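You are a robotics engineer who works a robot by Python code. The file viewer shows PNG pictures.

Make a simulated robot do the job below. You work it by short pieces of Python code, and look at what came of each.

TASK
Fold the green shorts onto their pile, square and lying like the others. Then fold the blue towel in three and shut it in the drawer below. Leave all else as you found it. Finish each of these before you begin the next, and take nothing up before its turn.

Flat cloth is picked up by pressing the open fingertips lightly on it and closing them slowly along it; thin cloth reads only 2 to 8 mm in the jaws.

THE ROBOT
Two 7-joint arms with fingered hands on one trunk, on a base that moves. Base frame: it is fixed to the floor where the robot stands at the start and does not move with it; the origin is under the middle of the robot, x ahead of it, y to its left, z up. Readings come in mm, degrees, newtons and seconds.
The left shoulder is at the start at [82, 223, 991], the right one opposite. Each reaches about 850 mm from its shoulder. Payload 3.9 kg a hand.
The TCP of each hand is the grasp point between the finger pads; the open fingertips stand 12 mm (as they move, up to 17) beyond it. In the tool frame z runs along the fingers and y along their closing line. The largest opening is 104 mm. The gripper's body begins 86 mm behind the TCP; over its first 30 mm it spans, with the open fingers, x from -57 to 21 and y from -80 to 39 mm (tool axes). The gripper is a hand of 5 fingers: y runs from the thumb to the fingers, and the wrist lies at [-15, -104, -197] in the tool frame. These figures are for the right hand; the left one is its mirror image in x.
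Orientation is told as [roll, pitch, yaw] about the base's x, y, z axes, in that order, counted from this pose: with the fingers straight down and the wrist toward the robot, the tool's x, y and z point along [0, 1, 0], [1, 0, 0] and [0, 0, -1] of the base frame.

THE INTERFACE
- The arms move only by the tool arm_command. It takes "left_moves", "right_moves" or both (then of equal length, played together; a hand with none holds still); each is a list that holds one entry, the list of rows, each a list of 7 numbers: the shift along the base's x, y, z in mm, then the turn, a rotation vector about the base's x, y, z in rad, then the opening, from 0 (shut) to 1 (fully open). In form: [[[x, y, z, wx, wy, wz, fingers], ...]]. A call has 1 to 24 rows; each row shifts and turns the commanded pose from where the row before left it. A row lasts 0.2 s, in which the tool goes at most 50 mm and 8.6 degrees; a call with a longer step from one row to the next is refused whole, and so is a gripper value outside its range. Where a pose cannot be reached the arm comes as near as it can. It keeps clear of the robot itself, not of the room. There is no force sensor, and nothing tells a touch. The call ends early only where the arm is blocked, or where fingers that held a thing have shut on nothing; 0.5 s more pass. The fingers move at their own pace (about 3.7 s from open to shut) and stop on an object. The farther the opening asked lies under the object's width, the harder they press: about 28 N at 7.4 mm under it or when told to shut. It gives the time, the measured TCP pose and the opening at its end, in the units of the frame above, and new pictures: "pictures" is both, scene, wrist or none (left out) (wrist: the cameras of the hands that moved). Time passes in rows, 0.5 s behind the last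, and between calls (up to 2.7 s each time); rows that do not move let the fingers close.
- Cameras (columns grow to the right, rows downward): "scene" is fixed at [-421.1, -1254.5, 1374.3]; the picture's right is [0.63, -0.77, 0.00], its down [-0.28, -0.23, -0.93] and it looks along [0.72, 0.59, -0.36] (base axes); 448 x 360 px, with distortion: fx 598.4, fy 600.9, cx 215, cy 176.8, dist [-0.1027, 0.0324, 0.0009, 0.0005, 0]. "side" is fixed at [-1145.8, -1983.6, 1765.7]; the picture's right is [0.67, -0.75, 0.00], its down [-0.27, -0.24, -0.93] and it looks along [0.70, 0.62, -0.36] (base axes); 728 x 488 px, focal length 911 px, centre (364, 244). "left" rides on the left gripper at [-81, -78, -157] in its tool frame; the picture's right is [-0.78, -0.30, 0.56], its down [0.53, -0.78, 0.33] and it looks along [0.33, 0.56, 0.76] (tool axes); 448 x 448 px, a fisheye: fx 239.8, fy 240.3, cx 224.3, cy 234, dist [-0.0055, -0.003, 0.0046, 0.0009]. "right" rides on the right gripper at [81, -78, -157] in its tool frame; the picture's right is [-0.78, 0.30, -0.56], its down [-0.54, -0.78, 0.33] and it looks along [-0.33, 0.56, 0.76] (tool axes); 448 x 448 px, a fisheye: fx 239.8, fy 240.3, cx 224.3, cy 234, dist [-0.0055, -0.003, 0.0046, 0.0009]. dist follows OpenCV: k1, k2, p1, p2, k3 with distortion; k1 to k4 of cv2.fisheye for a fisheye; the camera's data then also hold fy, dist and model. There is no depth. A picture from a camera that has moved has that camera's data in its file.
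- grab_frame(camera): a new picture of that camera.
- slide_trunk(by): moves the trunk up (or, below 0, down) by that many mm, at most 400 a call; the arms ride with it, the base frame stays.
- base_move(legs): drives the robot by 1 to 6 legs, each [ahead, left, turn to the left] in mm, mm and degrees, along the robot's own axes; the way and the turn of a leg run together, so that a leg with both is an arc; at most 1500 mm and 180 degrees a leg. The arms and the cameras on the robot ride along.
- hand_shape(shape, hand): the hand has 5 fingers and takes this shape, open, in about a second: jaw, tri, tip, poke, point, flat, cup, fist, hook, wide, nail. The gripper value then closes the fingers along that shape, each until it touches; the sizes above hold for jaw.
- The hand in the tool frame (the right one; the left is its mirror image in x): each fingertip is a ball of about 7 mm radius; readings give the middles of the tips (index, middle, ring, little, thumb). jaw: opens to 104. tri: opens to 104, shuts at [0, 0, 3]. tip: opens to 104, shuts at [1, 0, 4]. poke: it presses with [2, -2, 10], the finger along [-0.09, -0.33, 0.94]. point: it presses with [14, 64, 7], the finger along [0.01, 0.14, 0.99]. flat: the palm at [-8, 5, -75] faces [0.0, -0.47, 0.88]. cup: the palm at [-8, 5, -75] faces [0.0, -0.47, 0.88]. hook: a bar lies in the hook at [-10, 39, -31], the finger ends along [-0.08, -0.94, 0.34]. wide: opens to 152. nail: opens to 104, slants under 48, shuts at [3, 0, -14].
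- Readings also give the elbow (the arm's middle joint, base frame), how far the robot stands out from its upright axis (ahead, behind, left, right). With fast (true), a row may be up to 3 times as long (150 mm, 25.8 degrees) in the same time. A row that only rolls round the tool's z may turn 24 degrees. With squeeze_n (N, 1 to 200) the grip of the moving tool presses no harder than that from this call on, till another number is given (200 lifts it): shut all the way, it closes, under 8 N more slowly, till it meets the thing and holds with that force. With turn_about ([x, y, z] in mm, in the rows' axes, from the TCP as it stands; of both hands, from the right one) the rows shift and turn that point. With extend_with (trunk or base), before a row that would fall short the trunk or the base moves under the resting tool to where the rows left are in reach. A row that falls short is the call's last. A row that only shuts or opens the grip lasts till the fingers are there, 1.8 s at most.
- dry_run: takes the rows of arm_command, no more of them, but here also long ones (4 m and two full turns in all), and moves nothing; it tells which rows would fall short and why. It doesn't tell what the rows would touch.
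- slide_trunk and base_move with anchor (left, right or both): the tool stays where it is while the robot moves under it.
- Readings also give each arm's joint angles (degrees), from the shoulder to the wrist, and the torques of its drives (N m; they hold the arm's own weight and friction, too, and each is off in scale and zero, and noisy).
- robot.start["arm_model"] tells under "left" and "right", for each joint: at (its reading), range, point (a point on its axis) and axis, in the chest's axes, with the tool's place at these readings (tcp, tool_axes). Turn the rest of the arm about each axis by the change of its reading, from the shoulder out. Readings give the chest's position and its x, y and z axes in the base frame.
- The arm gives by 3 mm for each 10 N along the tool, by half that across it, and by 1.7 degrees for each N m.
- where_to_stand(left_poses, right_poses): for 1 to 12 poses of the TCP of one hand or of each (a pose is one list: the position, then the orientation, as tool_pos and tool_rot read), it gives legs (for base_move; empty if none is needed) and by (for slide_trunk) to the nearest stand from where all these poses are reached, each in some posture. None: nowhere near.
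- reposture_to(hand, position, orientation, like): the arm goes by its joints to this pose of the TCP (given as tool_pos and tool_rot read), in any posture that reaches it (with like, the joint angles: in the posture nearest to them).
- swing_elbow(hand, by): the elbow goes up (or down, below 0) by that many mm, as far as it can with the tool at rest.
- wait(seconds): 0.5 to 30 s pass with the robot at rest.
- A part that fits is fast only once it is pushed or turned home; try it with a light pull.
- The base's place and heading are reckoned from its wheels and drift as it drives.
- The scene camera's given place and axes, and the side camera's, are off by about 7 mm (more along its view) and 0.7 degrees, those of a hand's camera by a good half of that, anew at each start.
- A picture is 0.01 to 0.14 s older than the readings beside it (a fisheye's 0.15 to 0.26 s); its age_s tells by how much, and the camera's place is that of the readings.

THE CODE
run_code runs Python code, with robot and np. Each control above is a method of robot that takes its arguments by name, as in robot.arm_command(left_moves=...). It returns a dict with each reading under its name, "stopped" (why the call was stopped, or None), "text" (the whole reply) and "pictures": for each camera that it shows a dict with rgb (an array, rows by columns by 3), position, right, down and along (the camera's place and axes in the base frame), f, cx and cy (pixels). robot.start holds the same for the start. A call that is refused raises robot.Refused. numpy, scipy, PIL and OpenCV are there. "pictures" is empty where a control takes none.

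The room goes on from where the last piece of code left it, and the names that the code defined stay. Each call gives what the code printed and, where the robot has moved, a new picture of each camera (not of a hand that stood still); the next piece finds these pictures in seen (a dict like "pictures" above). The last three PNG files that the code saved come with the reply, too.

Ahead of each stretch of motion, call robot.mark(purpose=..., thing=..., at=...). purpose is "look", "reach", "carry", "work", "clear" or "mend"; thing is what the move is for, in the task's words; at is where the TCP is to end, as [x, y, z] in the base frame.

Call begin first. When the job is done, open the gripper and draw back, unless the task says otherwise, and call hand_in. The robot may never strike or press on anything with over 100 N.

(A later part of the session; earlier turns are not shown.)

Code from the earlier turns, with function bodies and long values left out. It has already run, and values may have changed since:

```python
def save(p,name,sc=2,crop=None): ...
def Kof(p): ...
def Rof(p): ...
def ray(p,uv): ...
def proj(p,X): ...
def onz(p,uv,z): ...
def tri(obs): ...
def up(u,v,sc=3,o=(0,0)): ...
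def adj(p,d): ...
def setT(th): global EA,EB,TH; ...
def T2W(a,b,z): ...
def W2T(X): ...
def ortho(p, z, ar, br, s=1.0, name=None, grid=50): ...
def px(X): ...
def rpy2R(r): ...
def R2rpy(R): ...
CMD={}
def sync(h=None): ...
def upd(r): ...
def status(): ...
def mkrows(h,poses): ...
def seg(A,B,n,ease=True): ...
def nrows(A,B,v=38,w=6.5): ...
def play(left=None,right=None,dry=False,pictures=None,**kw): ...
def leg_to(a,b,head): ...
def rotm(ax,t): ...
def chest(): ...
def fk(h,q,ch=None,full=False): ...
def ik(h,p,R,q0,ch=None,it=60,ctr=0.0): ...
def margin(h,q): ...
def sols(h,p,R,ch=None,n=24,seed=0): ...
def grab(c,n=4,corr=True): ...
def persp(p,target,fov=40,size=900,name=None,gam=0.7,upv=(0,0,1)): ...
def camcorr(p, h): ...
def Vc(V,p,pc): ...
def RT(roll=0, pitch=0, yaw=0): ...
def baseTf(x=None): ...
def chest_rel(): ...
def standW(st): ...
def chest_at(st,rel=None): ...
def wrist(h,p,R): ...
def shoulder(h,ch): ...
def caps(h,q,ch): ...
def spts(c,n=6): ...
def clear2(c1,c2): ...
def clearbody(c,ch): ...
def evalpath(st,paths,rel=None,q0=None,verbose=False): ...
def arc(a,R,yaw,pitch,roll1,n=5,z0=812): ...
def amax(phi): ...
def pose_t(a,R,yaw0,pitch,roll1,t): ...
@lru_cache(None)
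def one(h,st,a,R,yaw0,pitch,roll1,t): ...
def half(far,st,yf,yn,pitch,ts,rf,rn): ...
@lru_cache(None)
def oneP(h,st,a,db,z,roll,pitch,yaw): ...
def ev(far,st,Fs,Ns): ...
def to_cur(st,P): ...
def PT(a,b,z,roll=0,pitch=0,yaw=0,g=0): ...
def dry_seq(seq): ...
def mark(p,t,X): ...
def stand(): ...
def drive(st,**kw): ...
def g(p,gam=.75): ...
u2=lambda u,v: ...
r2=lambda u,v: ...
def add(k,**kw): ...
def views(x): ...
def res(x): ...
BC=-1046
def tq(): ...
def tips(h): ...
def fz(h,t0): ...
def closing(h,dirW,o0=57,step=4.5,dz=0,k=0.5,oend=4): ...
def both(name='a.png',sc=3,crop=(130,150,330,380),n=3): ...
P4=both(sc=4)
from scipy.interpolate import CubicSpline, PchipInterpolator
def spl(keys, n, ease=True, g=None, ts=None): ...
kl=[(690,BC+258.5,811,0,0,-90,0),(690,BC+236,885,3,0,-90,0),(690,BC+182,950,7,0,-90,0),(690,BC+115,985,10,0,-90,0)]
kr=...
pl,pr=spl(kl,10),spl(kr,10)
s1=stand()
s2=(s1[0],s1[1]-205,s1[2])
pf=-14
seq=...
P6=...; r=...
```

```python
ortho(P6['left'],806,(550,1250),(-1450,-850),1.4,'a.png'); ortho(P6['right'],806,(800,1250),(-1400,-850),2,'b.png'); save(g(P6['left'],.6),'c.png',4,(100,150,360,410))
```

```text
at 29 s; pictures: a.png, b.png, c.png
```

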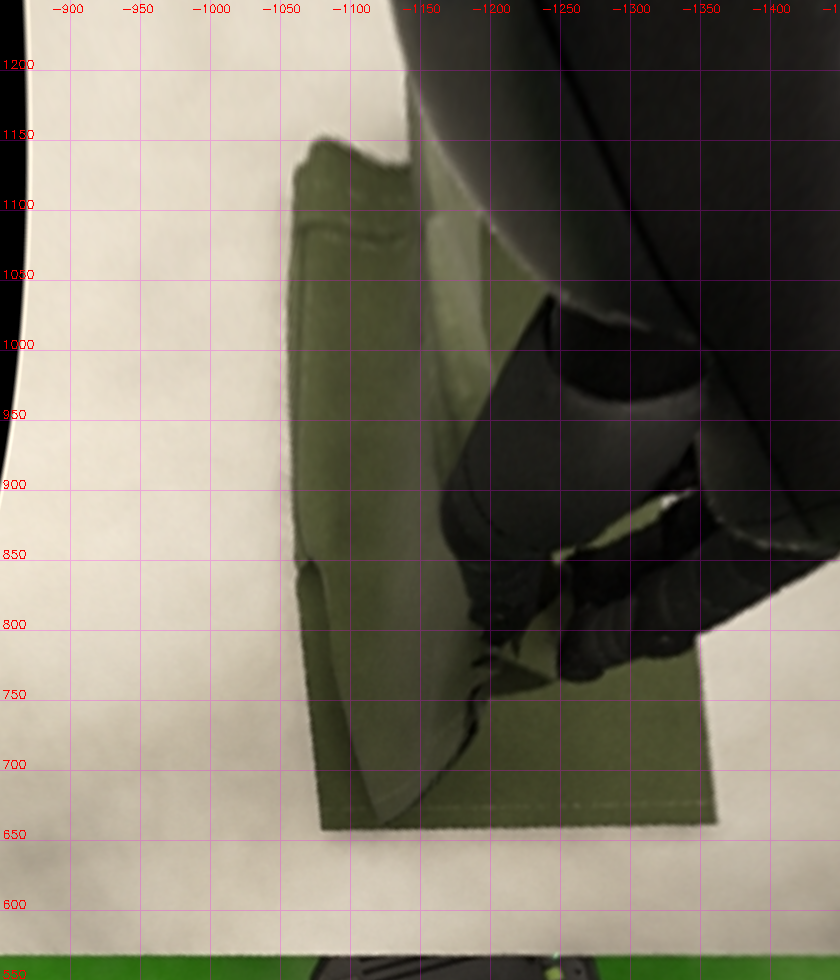

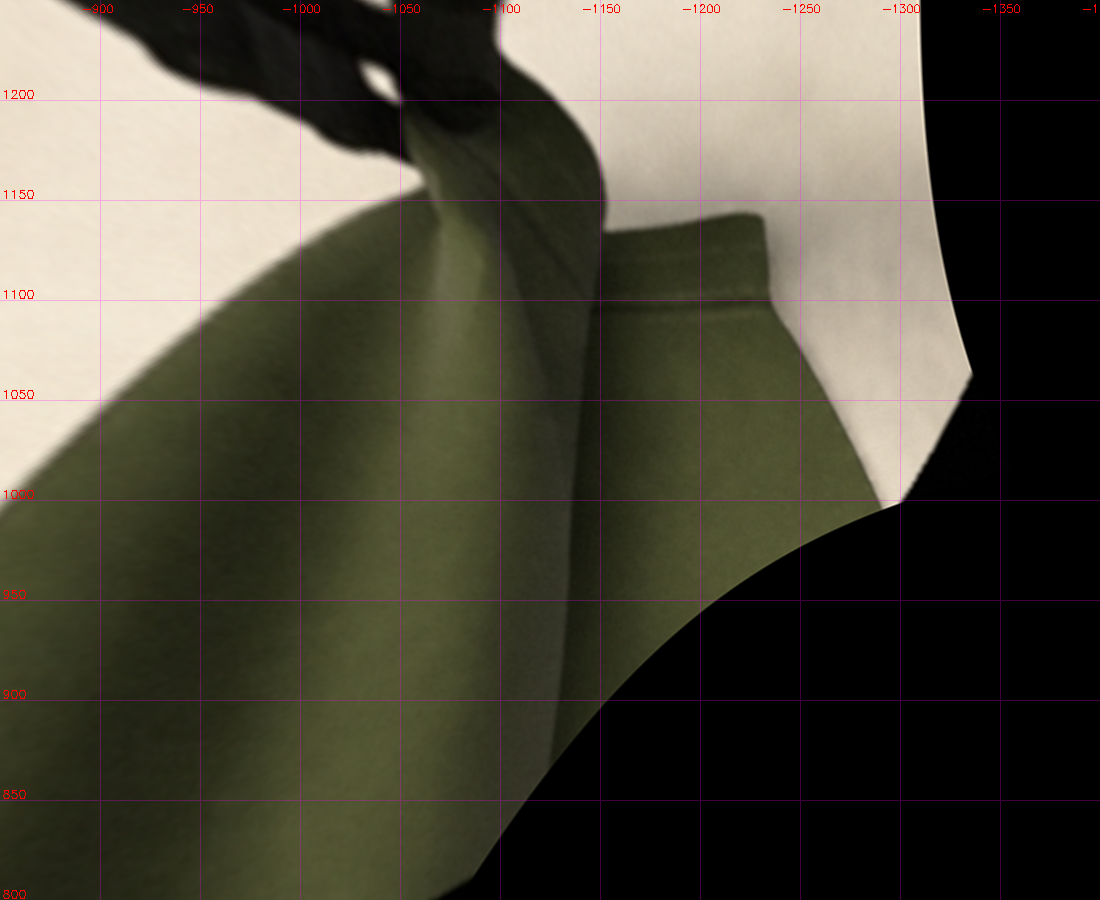

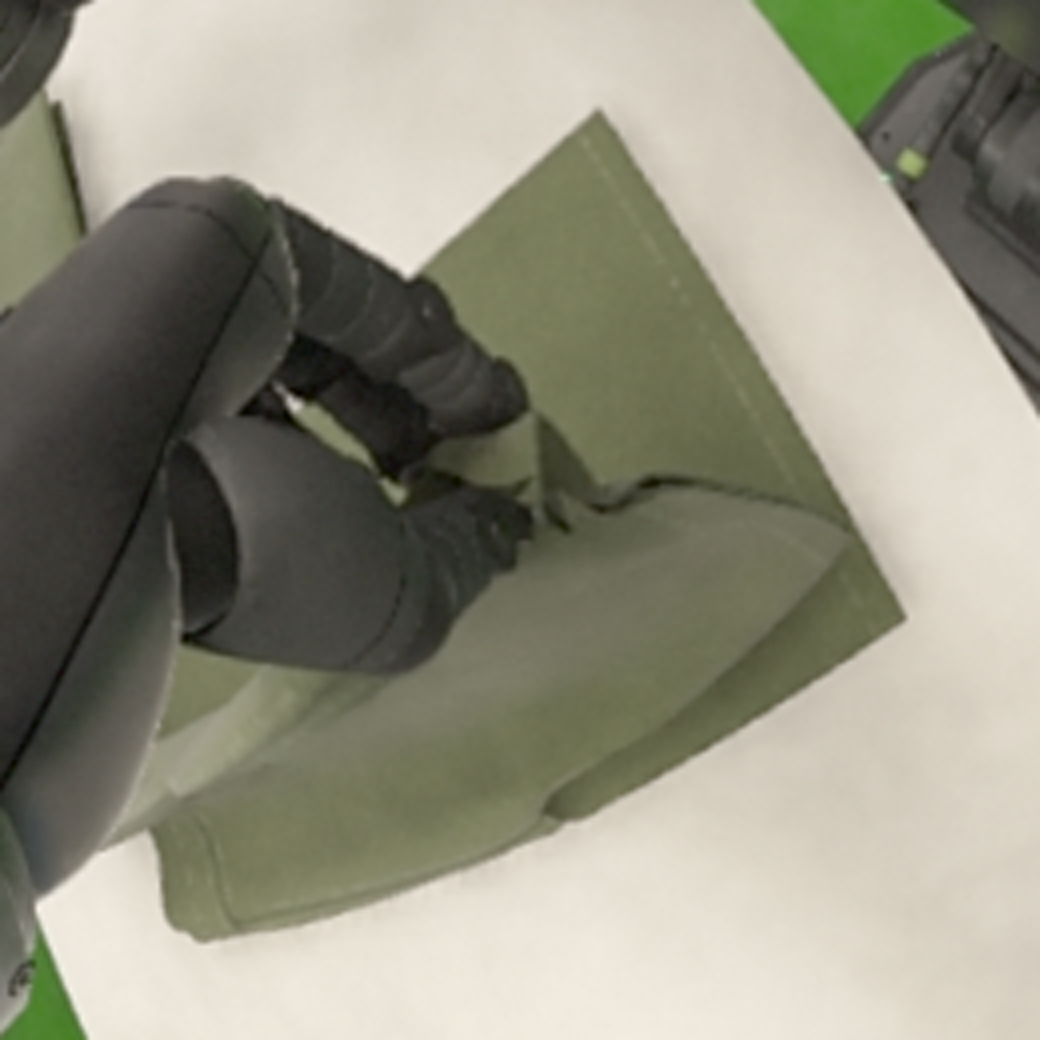

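```python
kl=[(692,BC-101,1042,12,0,-90,0),(690,BC-68,1030,13,0,-90,0),(689,BC-78,1006,14,0,-90,0),(688,BC-125,968,18,0,-90,0),(688,BC-190,908,23,0,-90,0),(688,BC-250,848,28,0,-90,0)]
kr=[(1101.7,BC-103,907.5,7,-14,90,0),(1102,BC-106,904,9,-14,90,0),(1102,BC-112,897,12,-14,90,0),(1104,BC-127,882,16,-14,90,0),(1106,BC-146,862,21,-14,90,0),(1107,BC-163,842,25,-14,90,0)]
pl,pr=spl(kl,17),spl(kr,17)
print([round(np.linalg.norm(a[0]-b[0])) for a,b in zip(pl,pr)])
r=play(pl,pr,dry=True)
if 'every row is in reach' in r['text']:
    mark('work','green shorts',pr[-1][0]); play(pl,pr); status(); P7=both(sc=2,crop=(0,0,448,448))
    ortho(P7['left'],808,(550,1250),(-1450,-850),1.4,'b.png'); ortho(P7['right'],808,(800,1250),(-1400,-850),2,'c.png')
```

```text
[432, 432, 432, 433, 432, 431, 429, 427, 426, 425, 423, 423, 423, 424, 425, 427, 428]
every row is in reach
left fingertips at the last pose, as now bent (base frame): [[895.0, -1167.0, 839.0], [914.0, -1162.0, 840.0], [929.0, -1157.0, 844.0], [946.0, -1160.0, 856.0], [902.0, -1159.0, 848.0]]
right fingertips at the last pose, as now bent (base frame): [[1291.0, -987.0, 841.0], [1311.0, -988.0, 845.0], [1326.0, -995.0, 849.0], [1338.0, -998.0, 864.0], [1300.0, -1000.0, 842.0]]
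left T [  687.2 -1296.1   847.7] cmdT [  688. -1296.   848.] rot [0.0, 27.8, -80.1] open 3.0 q [122.3, -3.8, -87.9, 109.3, 105.8, -75.7, 7.7] elb [ 719.5 -993.  1093. ]
right T [ 1106.1 -1209.2   842.4] cmdT [ 1107. -1209.   842.] rot [-13.8, -24.9, 100.2] open 0.9 q [93.3, 37.2, -71.4, 66.0, 121.5, -48.6, -65.5] elb [  832.9 -1570.5   946. ]
base T [  388.1 -1271.7] 25.2 chest [  434.  -1260.   1001.7] trunk [-124.0, 267.0] t 34.0 stopped None
at 34 s; pictures: scene, right, left, side, a.png, b.png, c.png
```

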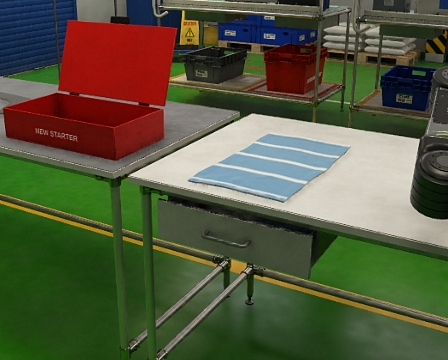

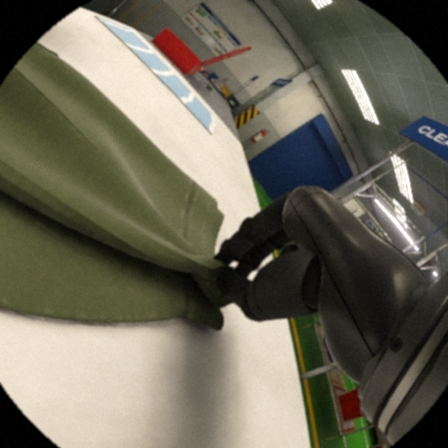

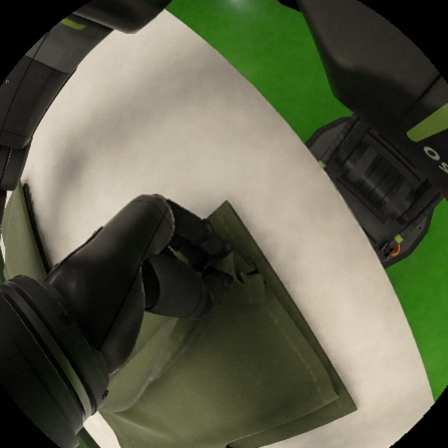

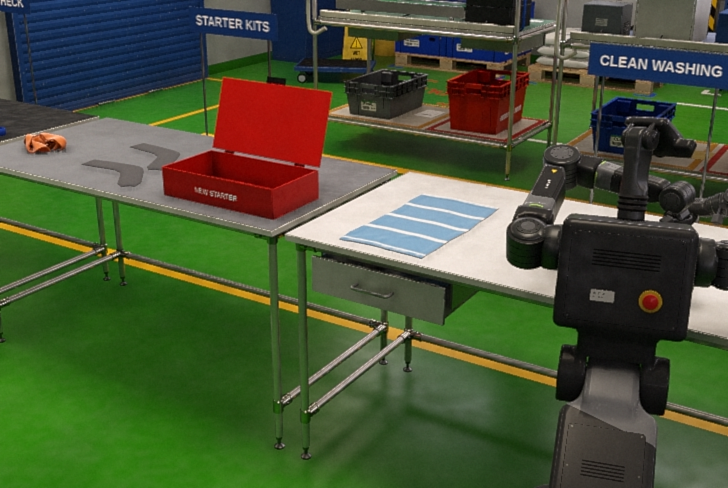

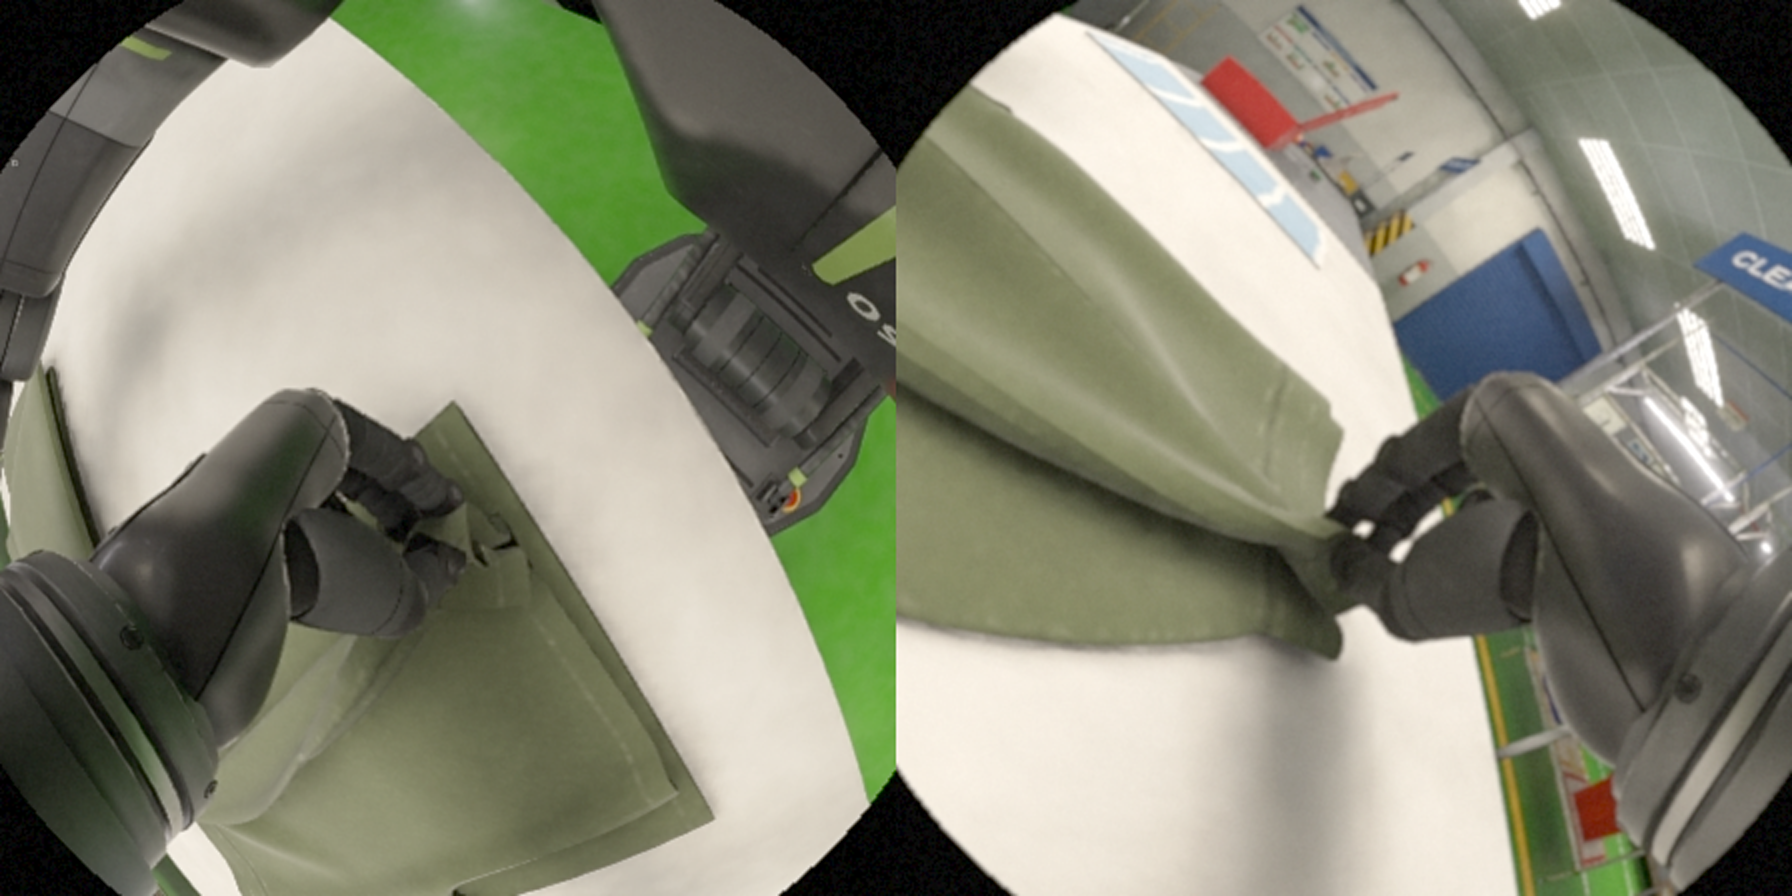

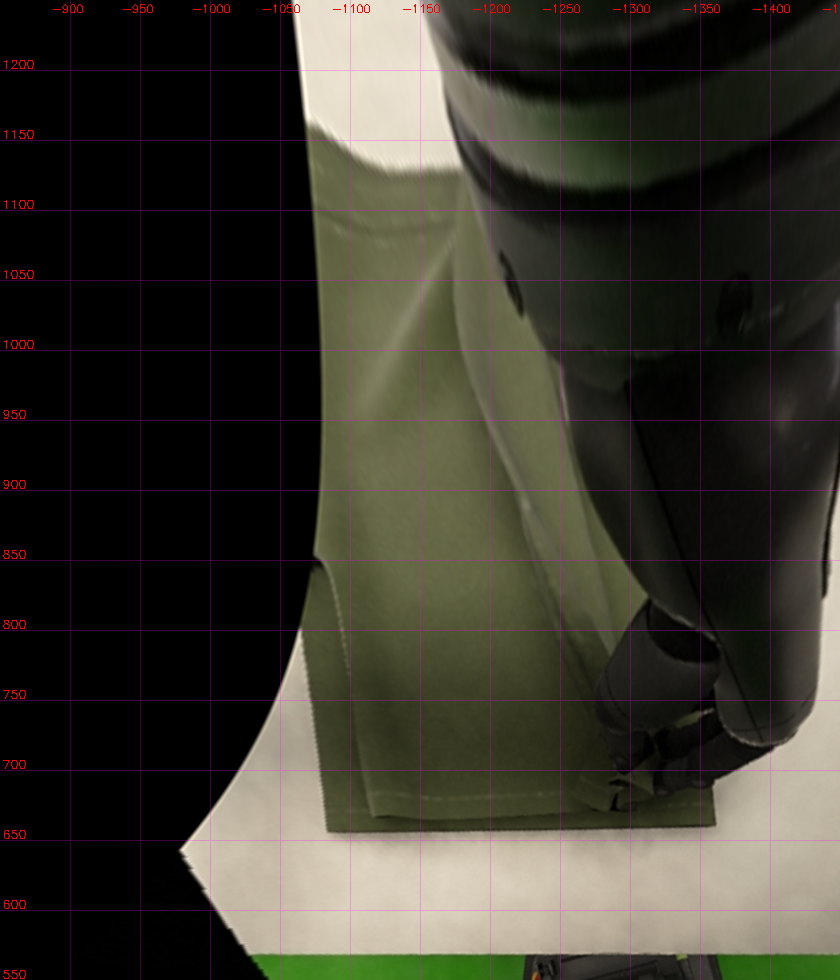

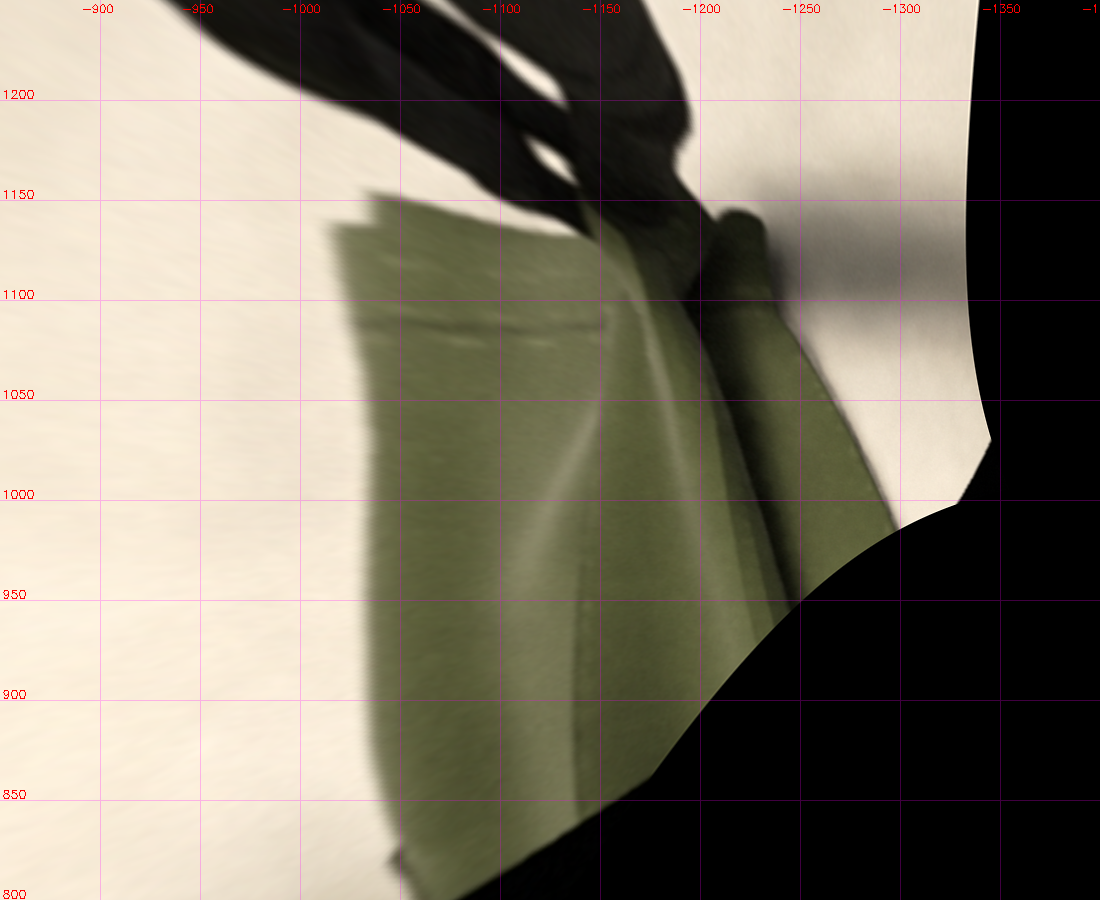

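```python
P7={h:camcorr(grab(h,8),h) for h in ('left','right')}
va=persp(P7['left'],T2W(850,-1200,815),75,1000,'a.png',gam=.6); vb=persp(P7['right'],T2W(950,-1170,815),85,1000,'b.png',gam=.7)
print(W2T(P7['left']['position']),W2T(P7['right']['position']))
print(tips('left'),tips('right'))
```

```text
[  604.5 -1300.8  1026.4] [  992.7 -1334.4   926.9]
[[  678.2 -1304.4   837.9]
 [  698.2 -1302.7   838.9]
 [  714.3 -1300.1   844.6]
 [  730.5 -1306.8   855.8]
 [  687.1 -1297.6   847.7]] [[ 1099.8 -1196.6   840. ]
 [ 1117.8 -1201.1   845. ]
 [ 1132.2 -1209.8   848.6]
 [ 1143.9 -1214.3   863.3]
 [ 1106.2 -1209.9   841.9]]
at 34 s; pictures: a.png, b.png
```

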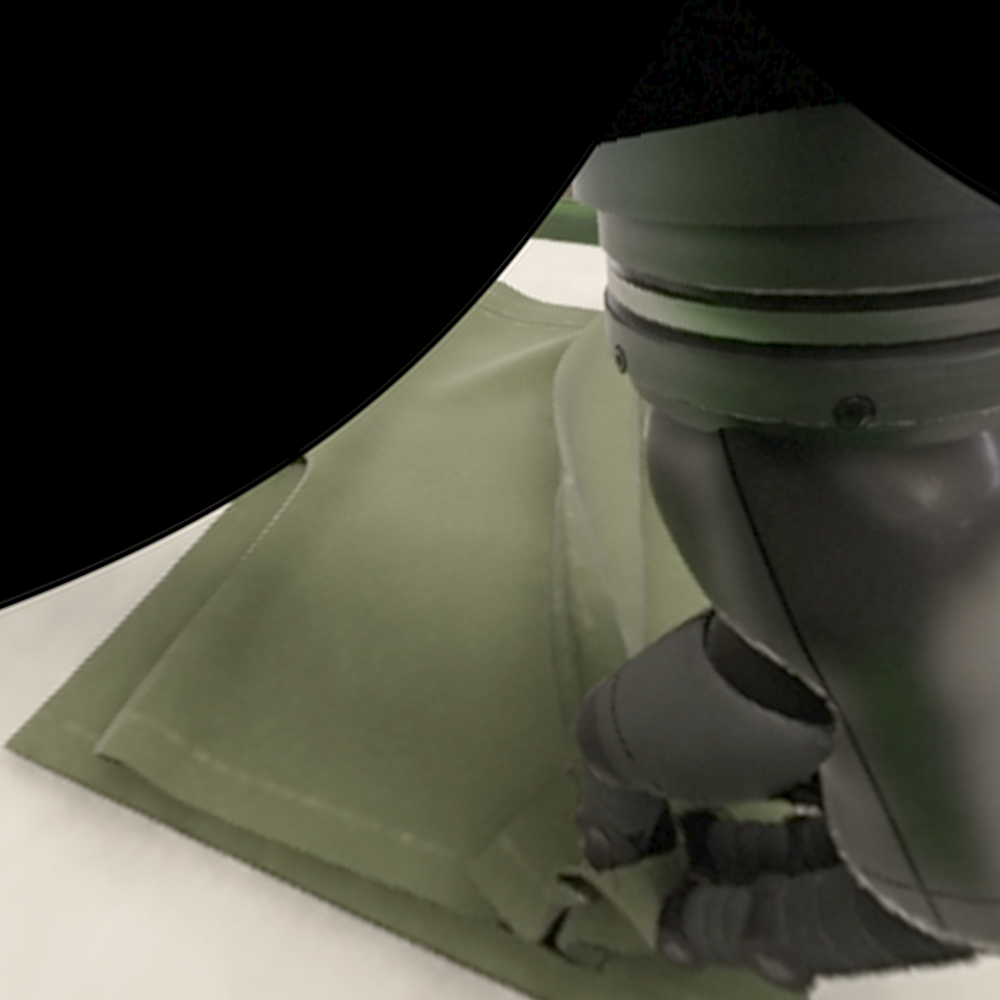

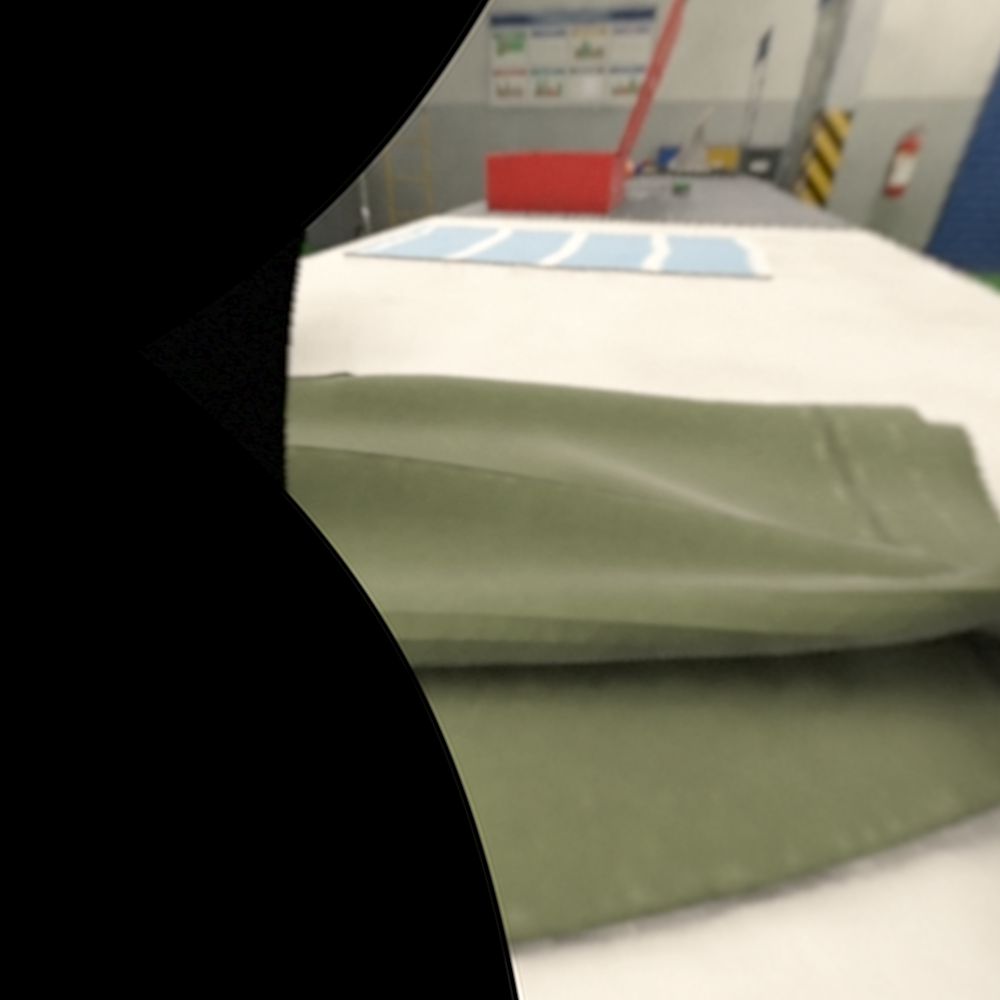

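```python
kl=[(688,BC-250,848,28,0,-90,0),(687,BC-180,905,23,0,-90,0),(686,BC-95,975,17,0,-90,0),(686,BC-22,1026,12,0,-90,0)]
kr=[(1107,BC-163,842,25,-14,90,0),(1106,BC-128,868,21,-16,90,0),(1104,BC-85,900,17,-18,90,0),(1103,BC-42,930,14,-20,90,0)]
pl,pr=spl(kl,11),spl(kr,11)
print([round(np.linalg.norm(a[0]-b[0])) for a,b in zip(pl,pr)])
r=play(pl,pr,dry=True)
if 'every row is in reach' in r['text']:
    mark('mend','green shorts',pr[-1][0]); play(pl,pr); status(); P8=both(sc=2,crop=(0,0,448,448))
    ortho(P8['left'],808,(550,1250),(-1450,-850),1.4,'b.png'); ortho(P8['right'],808,(800,1250),(-1400,-850),2,'c.png')
```

```text
[427, 426, 425, 424, 423, 424, 425, 426, 427, 428, 428]
every row is in reach
left fingertips at the last pose, as now bent (base frame): [[854.0, -945.0, 1019.0], [873.0, -939.0, 1020.0], [888.0, -933.0, 1025.0], [904.0, -933.0, 1037.0], [861.0, -935.0, 1027.0]]
right fingertips at the last pose, as now bent (base frame): [[1267.0, -869.0, 926.0], [1286.0, -869.0, 933.0], [1300.0, -876.0, 940.0], [1310.0, -876.0, 956.0], [1275.0, -881.0, 930.0]]
left T [  685.1 -1067.6  1025.8] cmdT [  686. -1068.  1026.] rot [-0.3, 12.2, -80.3] open 3.0 q [124.6, 41.8, -63.0, 112.8, 132.3, -95.6, -19.1] elb [ 585.6 -773.4 1087. ]
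right T [ 1102.5 -1088.5   930.5] cmdT [ 1103. -1088.   930.] rot [-19.9, -14.2, 100.1] open 0.9 q [112.0, 18.3, -83.8, 55.8, 109.9, -49.2, -46.9] elb [  851.9 -1463.2  1034. ]
base T [  388.1 -1271.7] 25.2 chest [  434.4 -1257.7  1000. ] trunk [-124.0, 267.0] t 37.6 stopped None
at 39 s; pictures: scene, right, left, side, a.png, b.png, c.png
```

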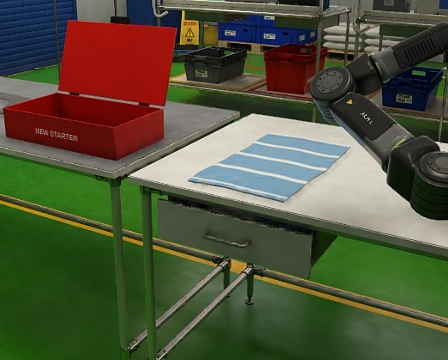

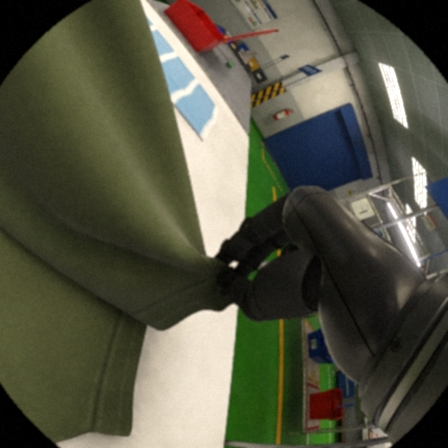

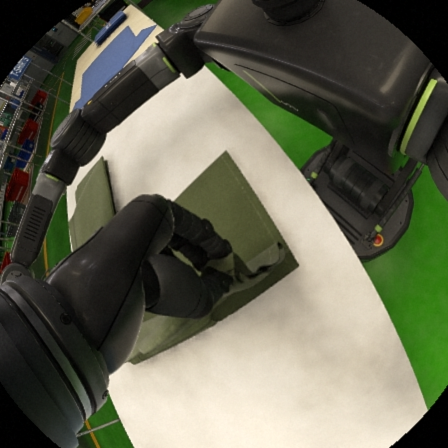

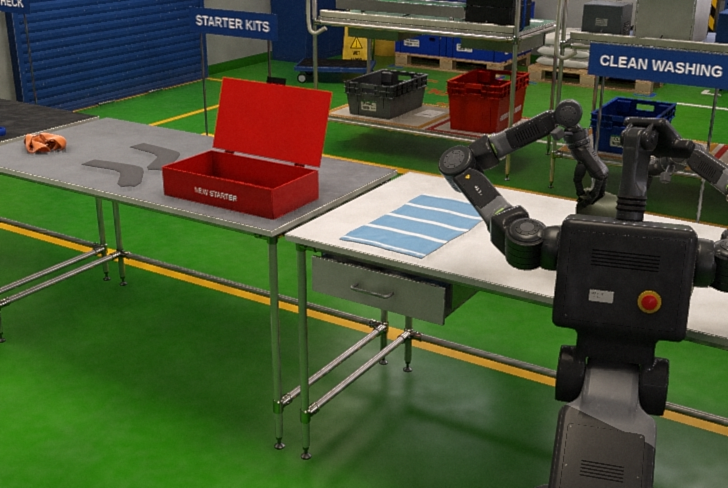

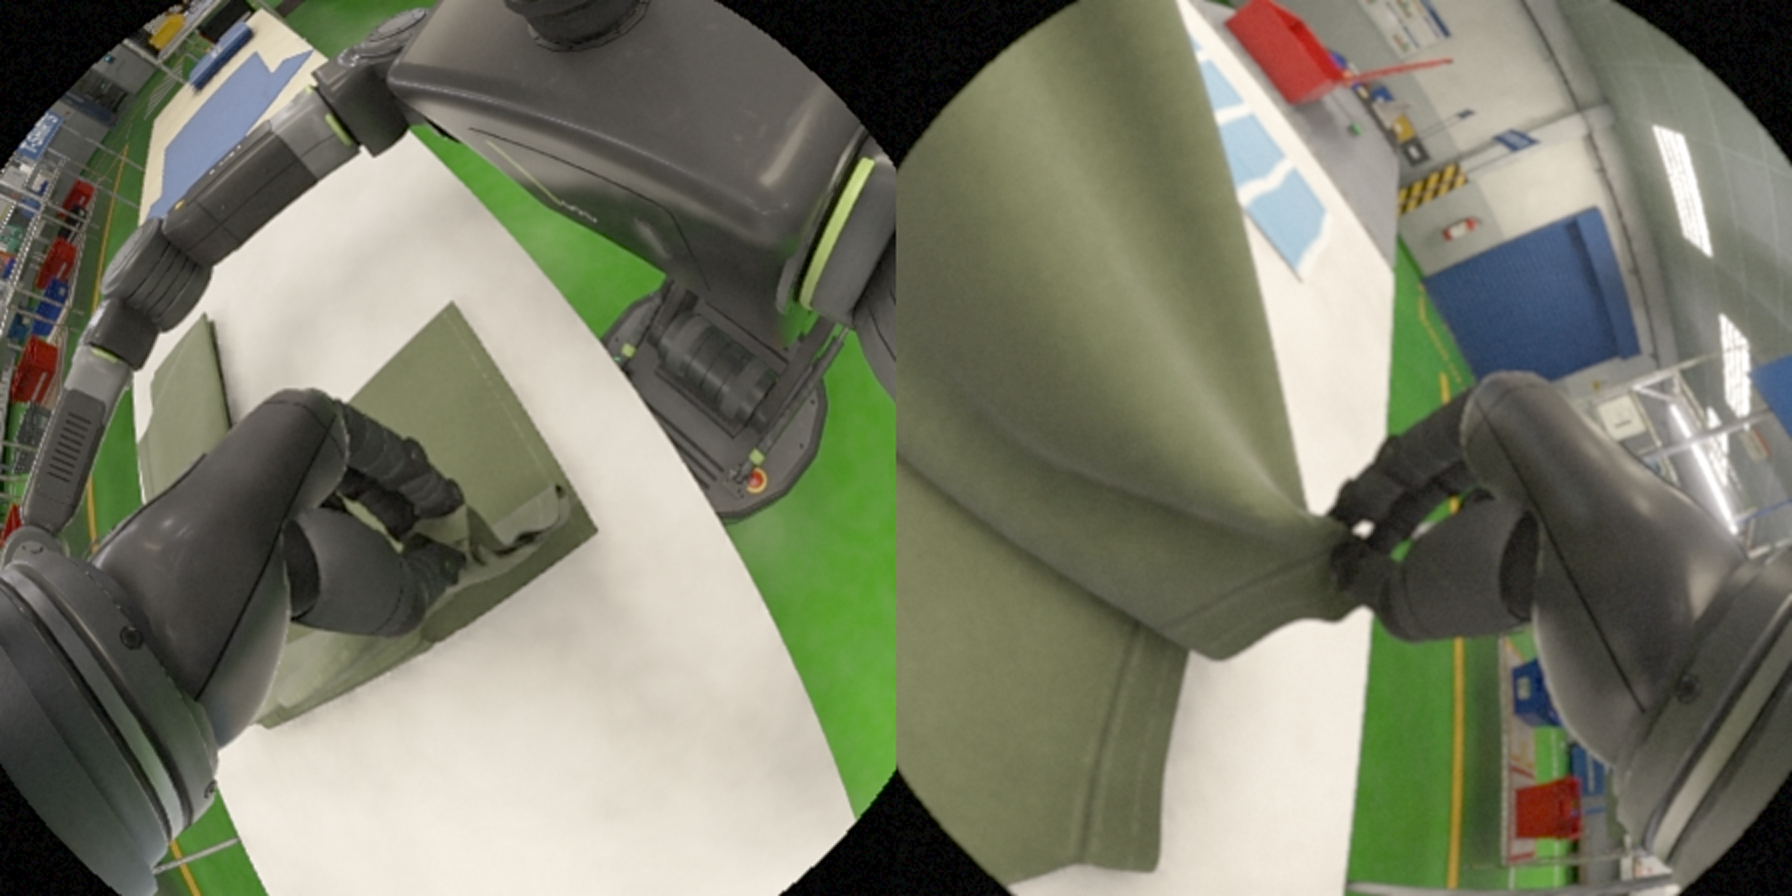

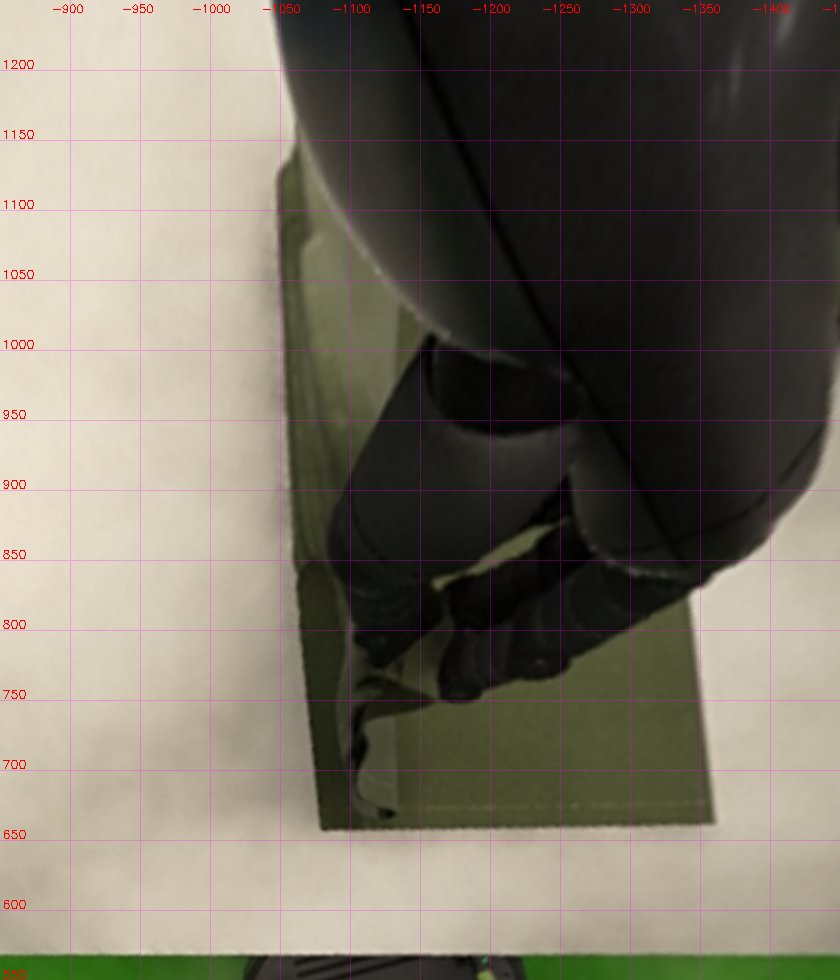

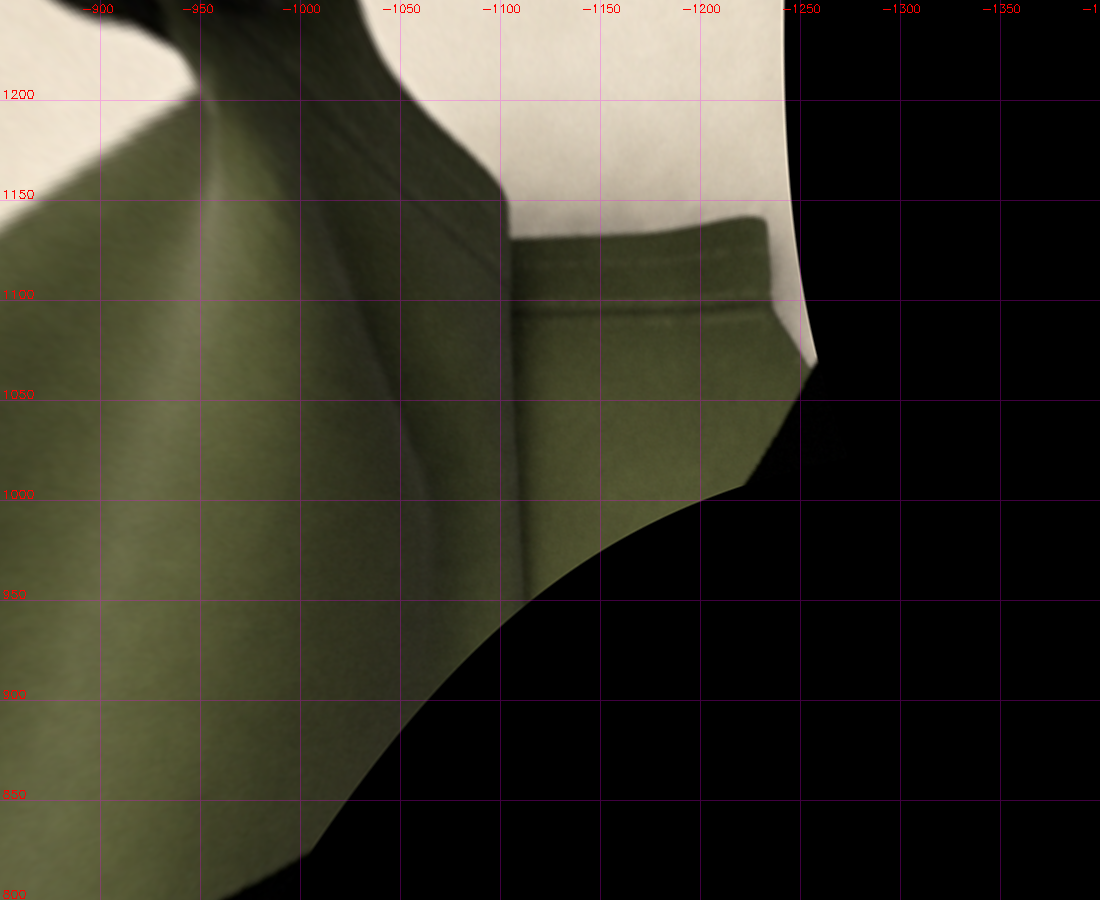

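```python
A_=PT(686,BC-15,1080,12,0,-90); B_=PT(1100,BC-32,962,14,-22,90)
pl,pr=seg(CMD['left'],A_,4),seg(CMD['right'],B_,4)
print([round(np.linalg.norm(a[0]-b[0])) for a,b in zip(pl,pr)])
r=play(pl,pr,dry=True)
if 'every row is in reach' in r['text']:
    mark('mend','green shorts',pr[-1][0]); play(pl,pr); status(); P9=both(sc=2,crop=(0,0,448,448))
    ortho(P9['left'],808,(550,1250),(-1450,-850),1.4,'b.png'); save(g(P9['left'],.6),'c.png',6,(160,170,330,340))
```

```text
[429, 429, 430, 431]
every row is in reach
left fingertips at the last pose, as now bent (base frame): [[852.0, -938.0, 1074.0], [872.0, -933.0, 1074.0], [887.0, -926.0, 1079.0], [903.0, -927.0, 1091.0], [860.0, -928.0, 1081.0]]
right fingertips at the last pose, as now bent (base frame): [[1262.0, -859.0, 957.0], [1281.0, -860.0, 965.0], [1295.0, -867.0, 972.0], [1304.0, -867.0, 989.0], [1270.0, -872.0, 962.0]]
left T [  685.9 -1060.8  1079.6] cmdT [  686. -1061.  1080.] rot [-0.3, 12.1, -80.3] open 3.0 q [130.0, 39.0, -61.6, 103.8, 136.1, -101.6, -19.7] elb [ 587.4 -785.9 1115. ]
right T [ 1099.6 -1078.1   961.9] cmdT [ 1100. -1078.   962.] rot [-21.7, -13.9, 99.9] open 0.9 q [114.9, 16.5, -83.6, 54.8, 108.2, -50.2, -44.4] elb [  849.5 -1453.6  1052. ]
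base T [  388.1 -1271.7] 25.2 chest [  434.2 -1257.9  1000.6] trunk [-124.0, 267.0] t 39.9 stopped None
at 43 s; pictures: scene, right, left, side, a.png, b.png, c.png
```

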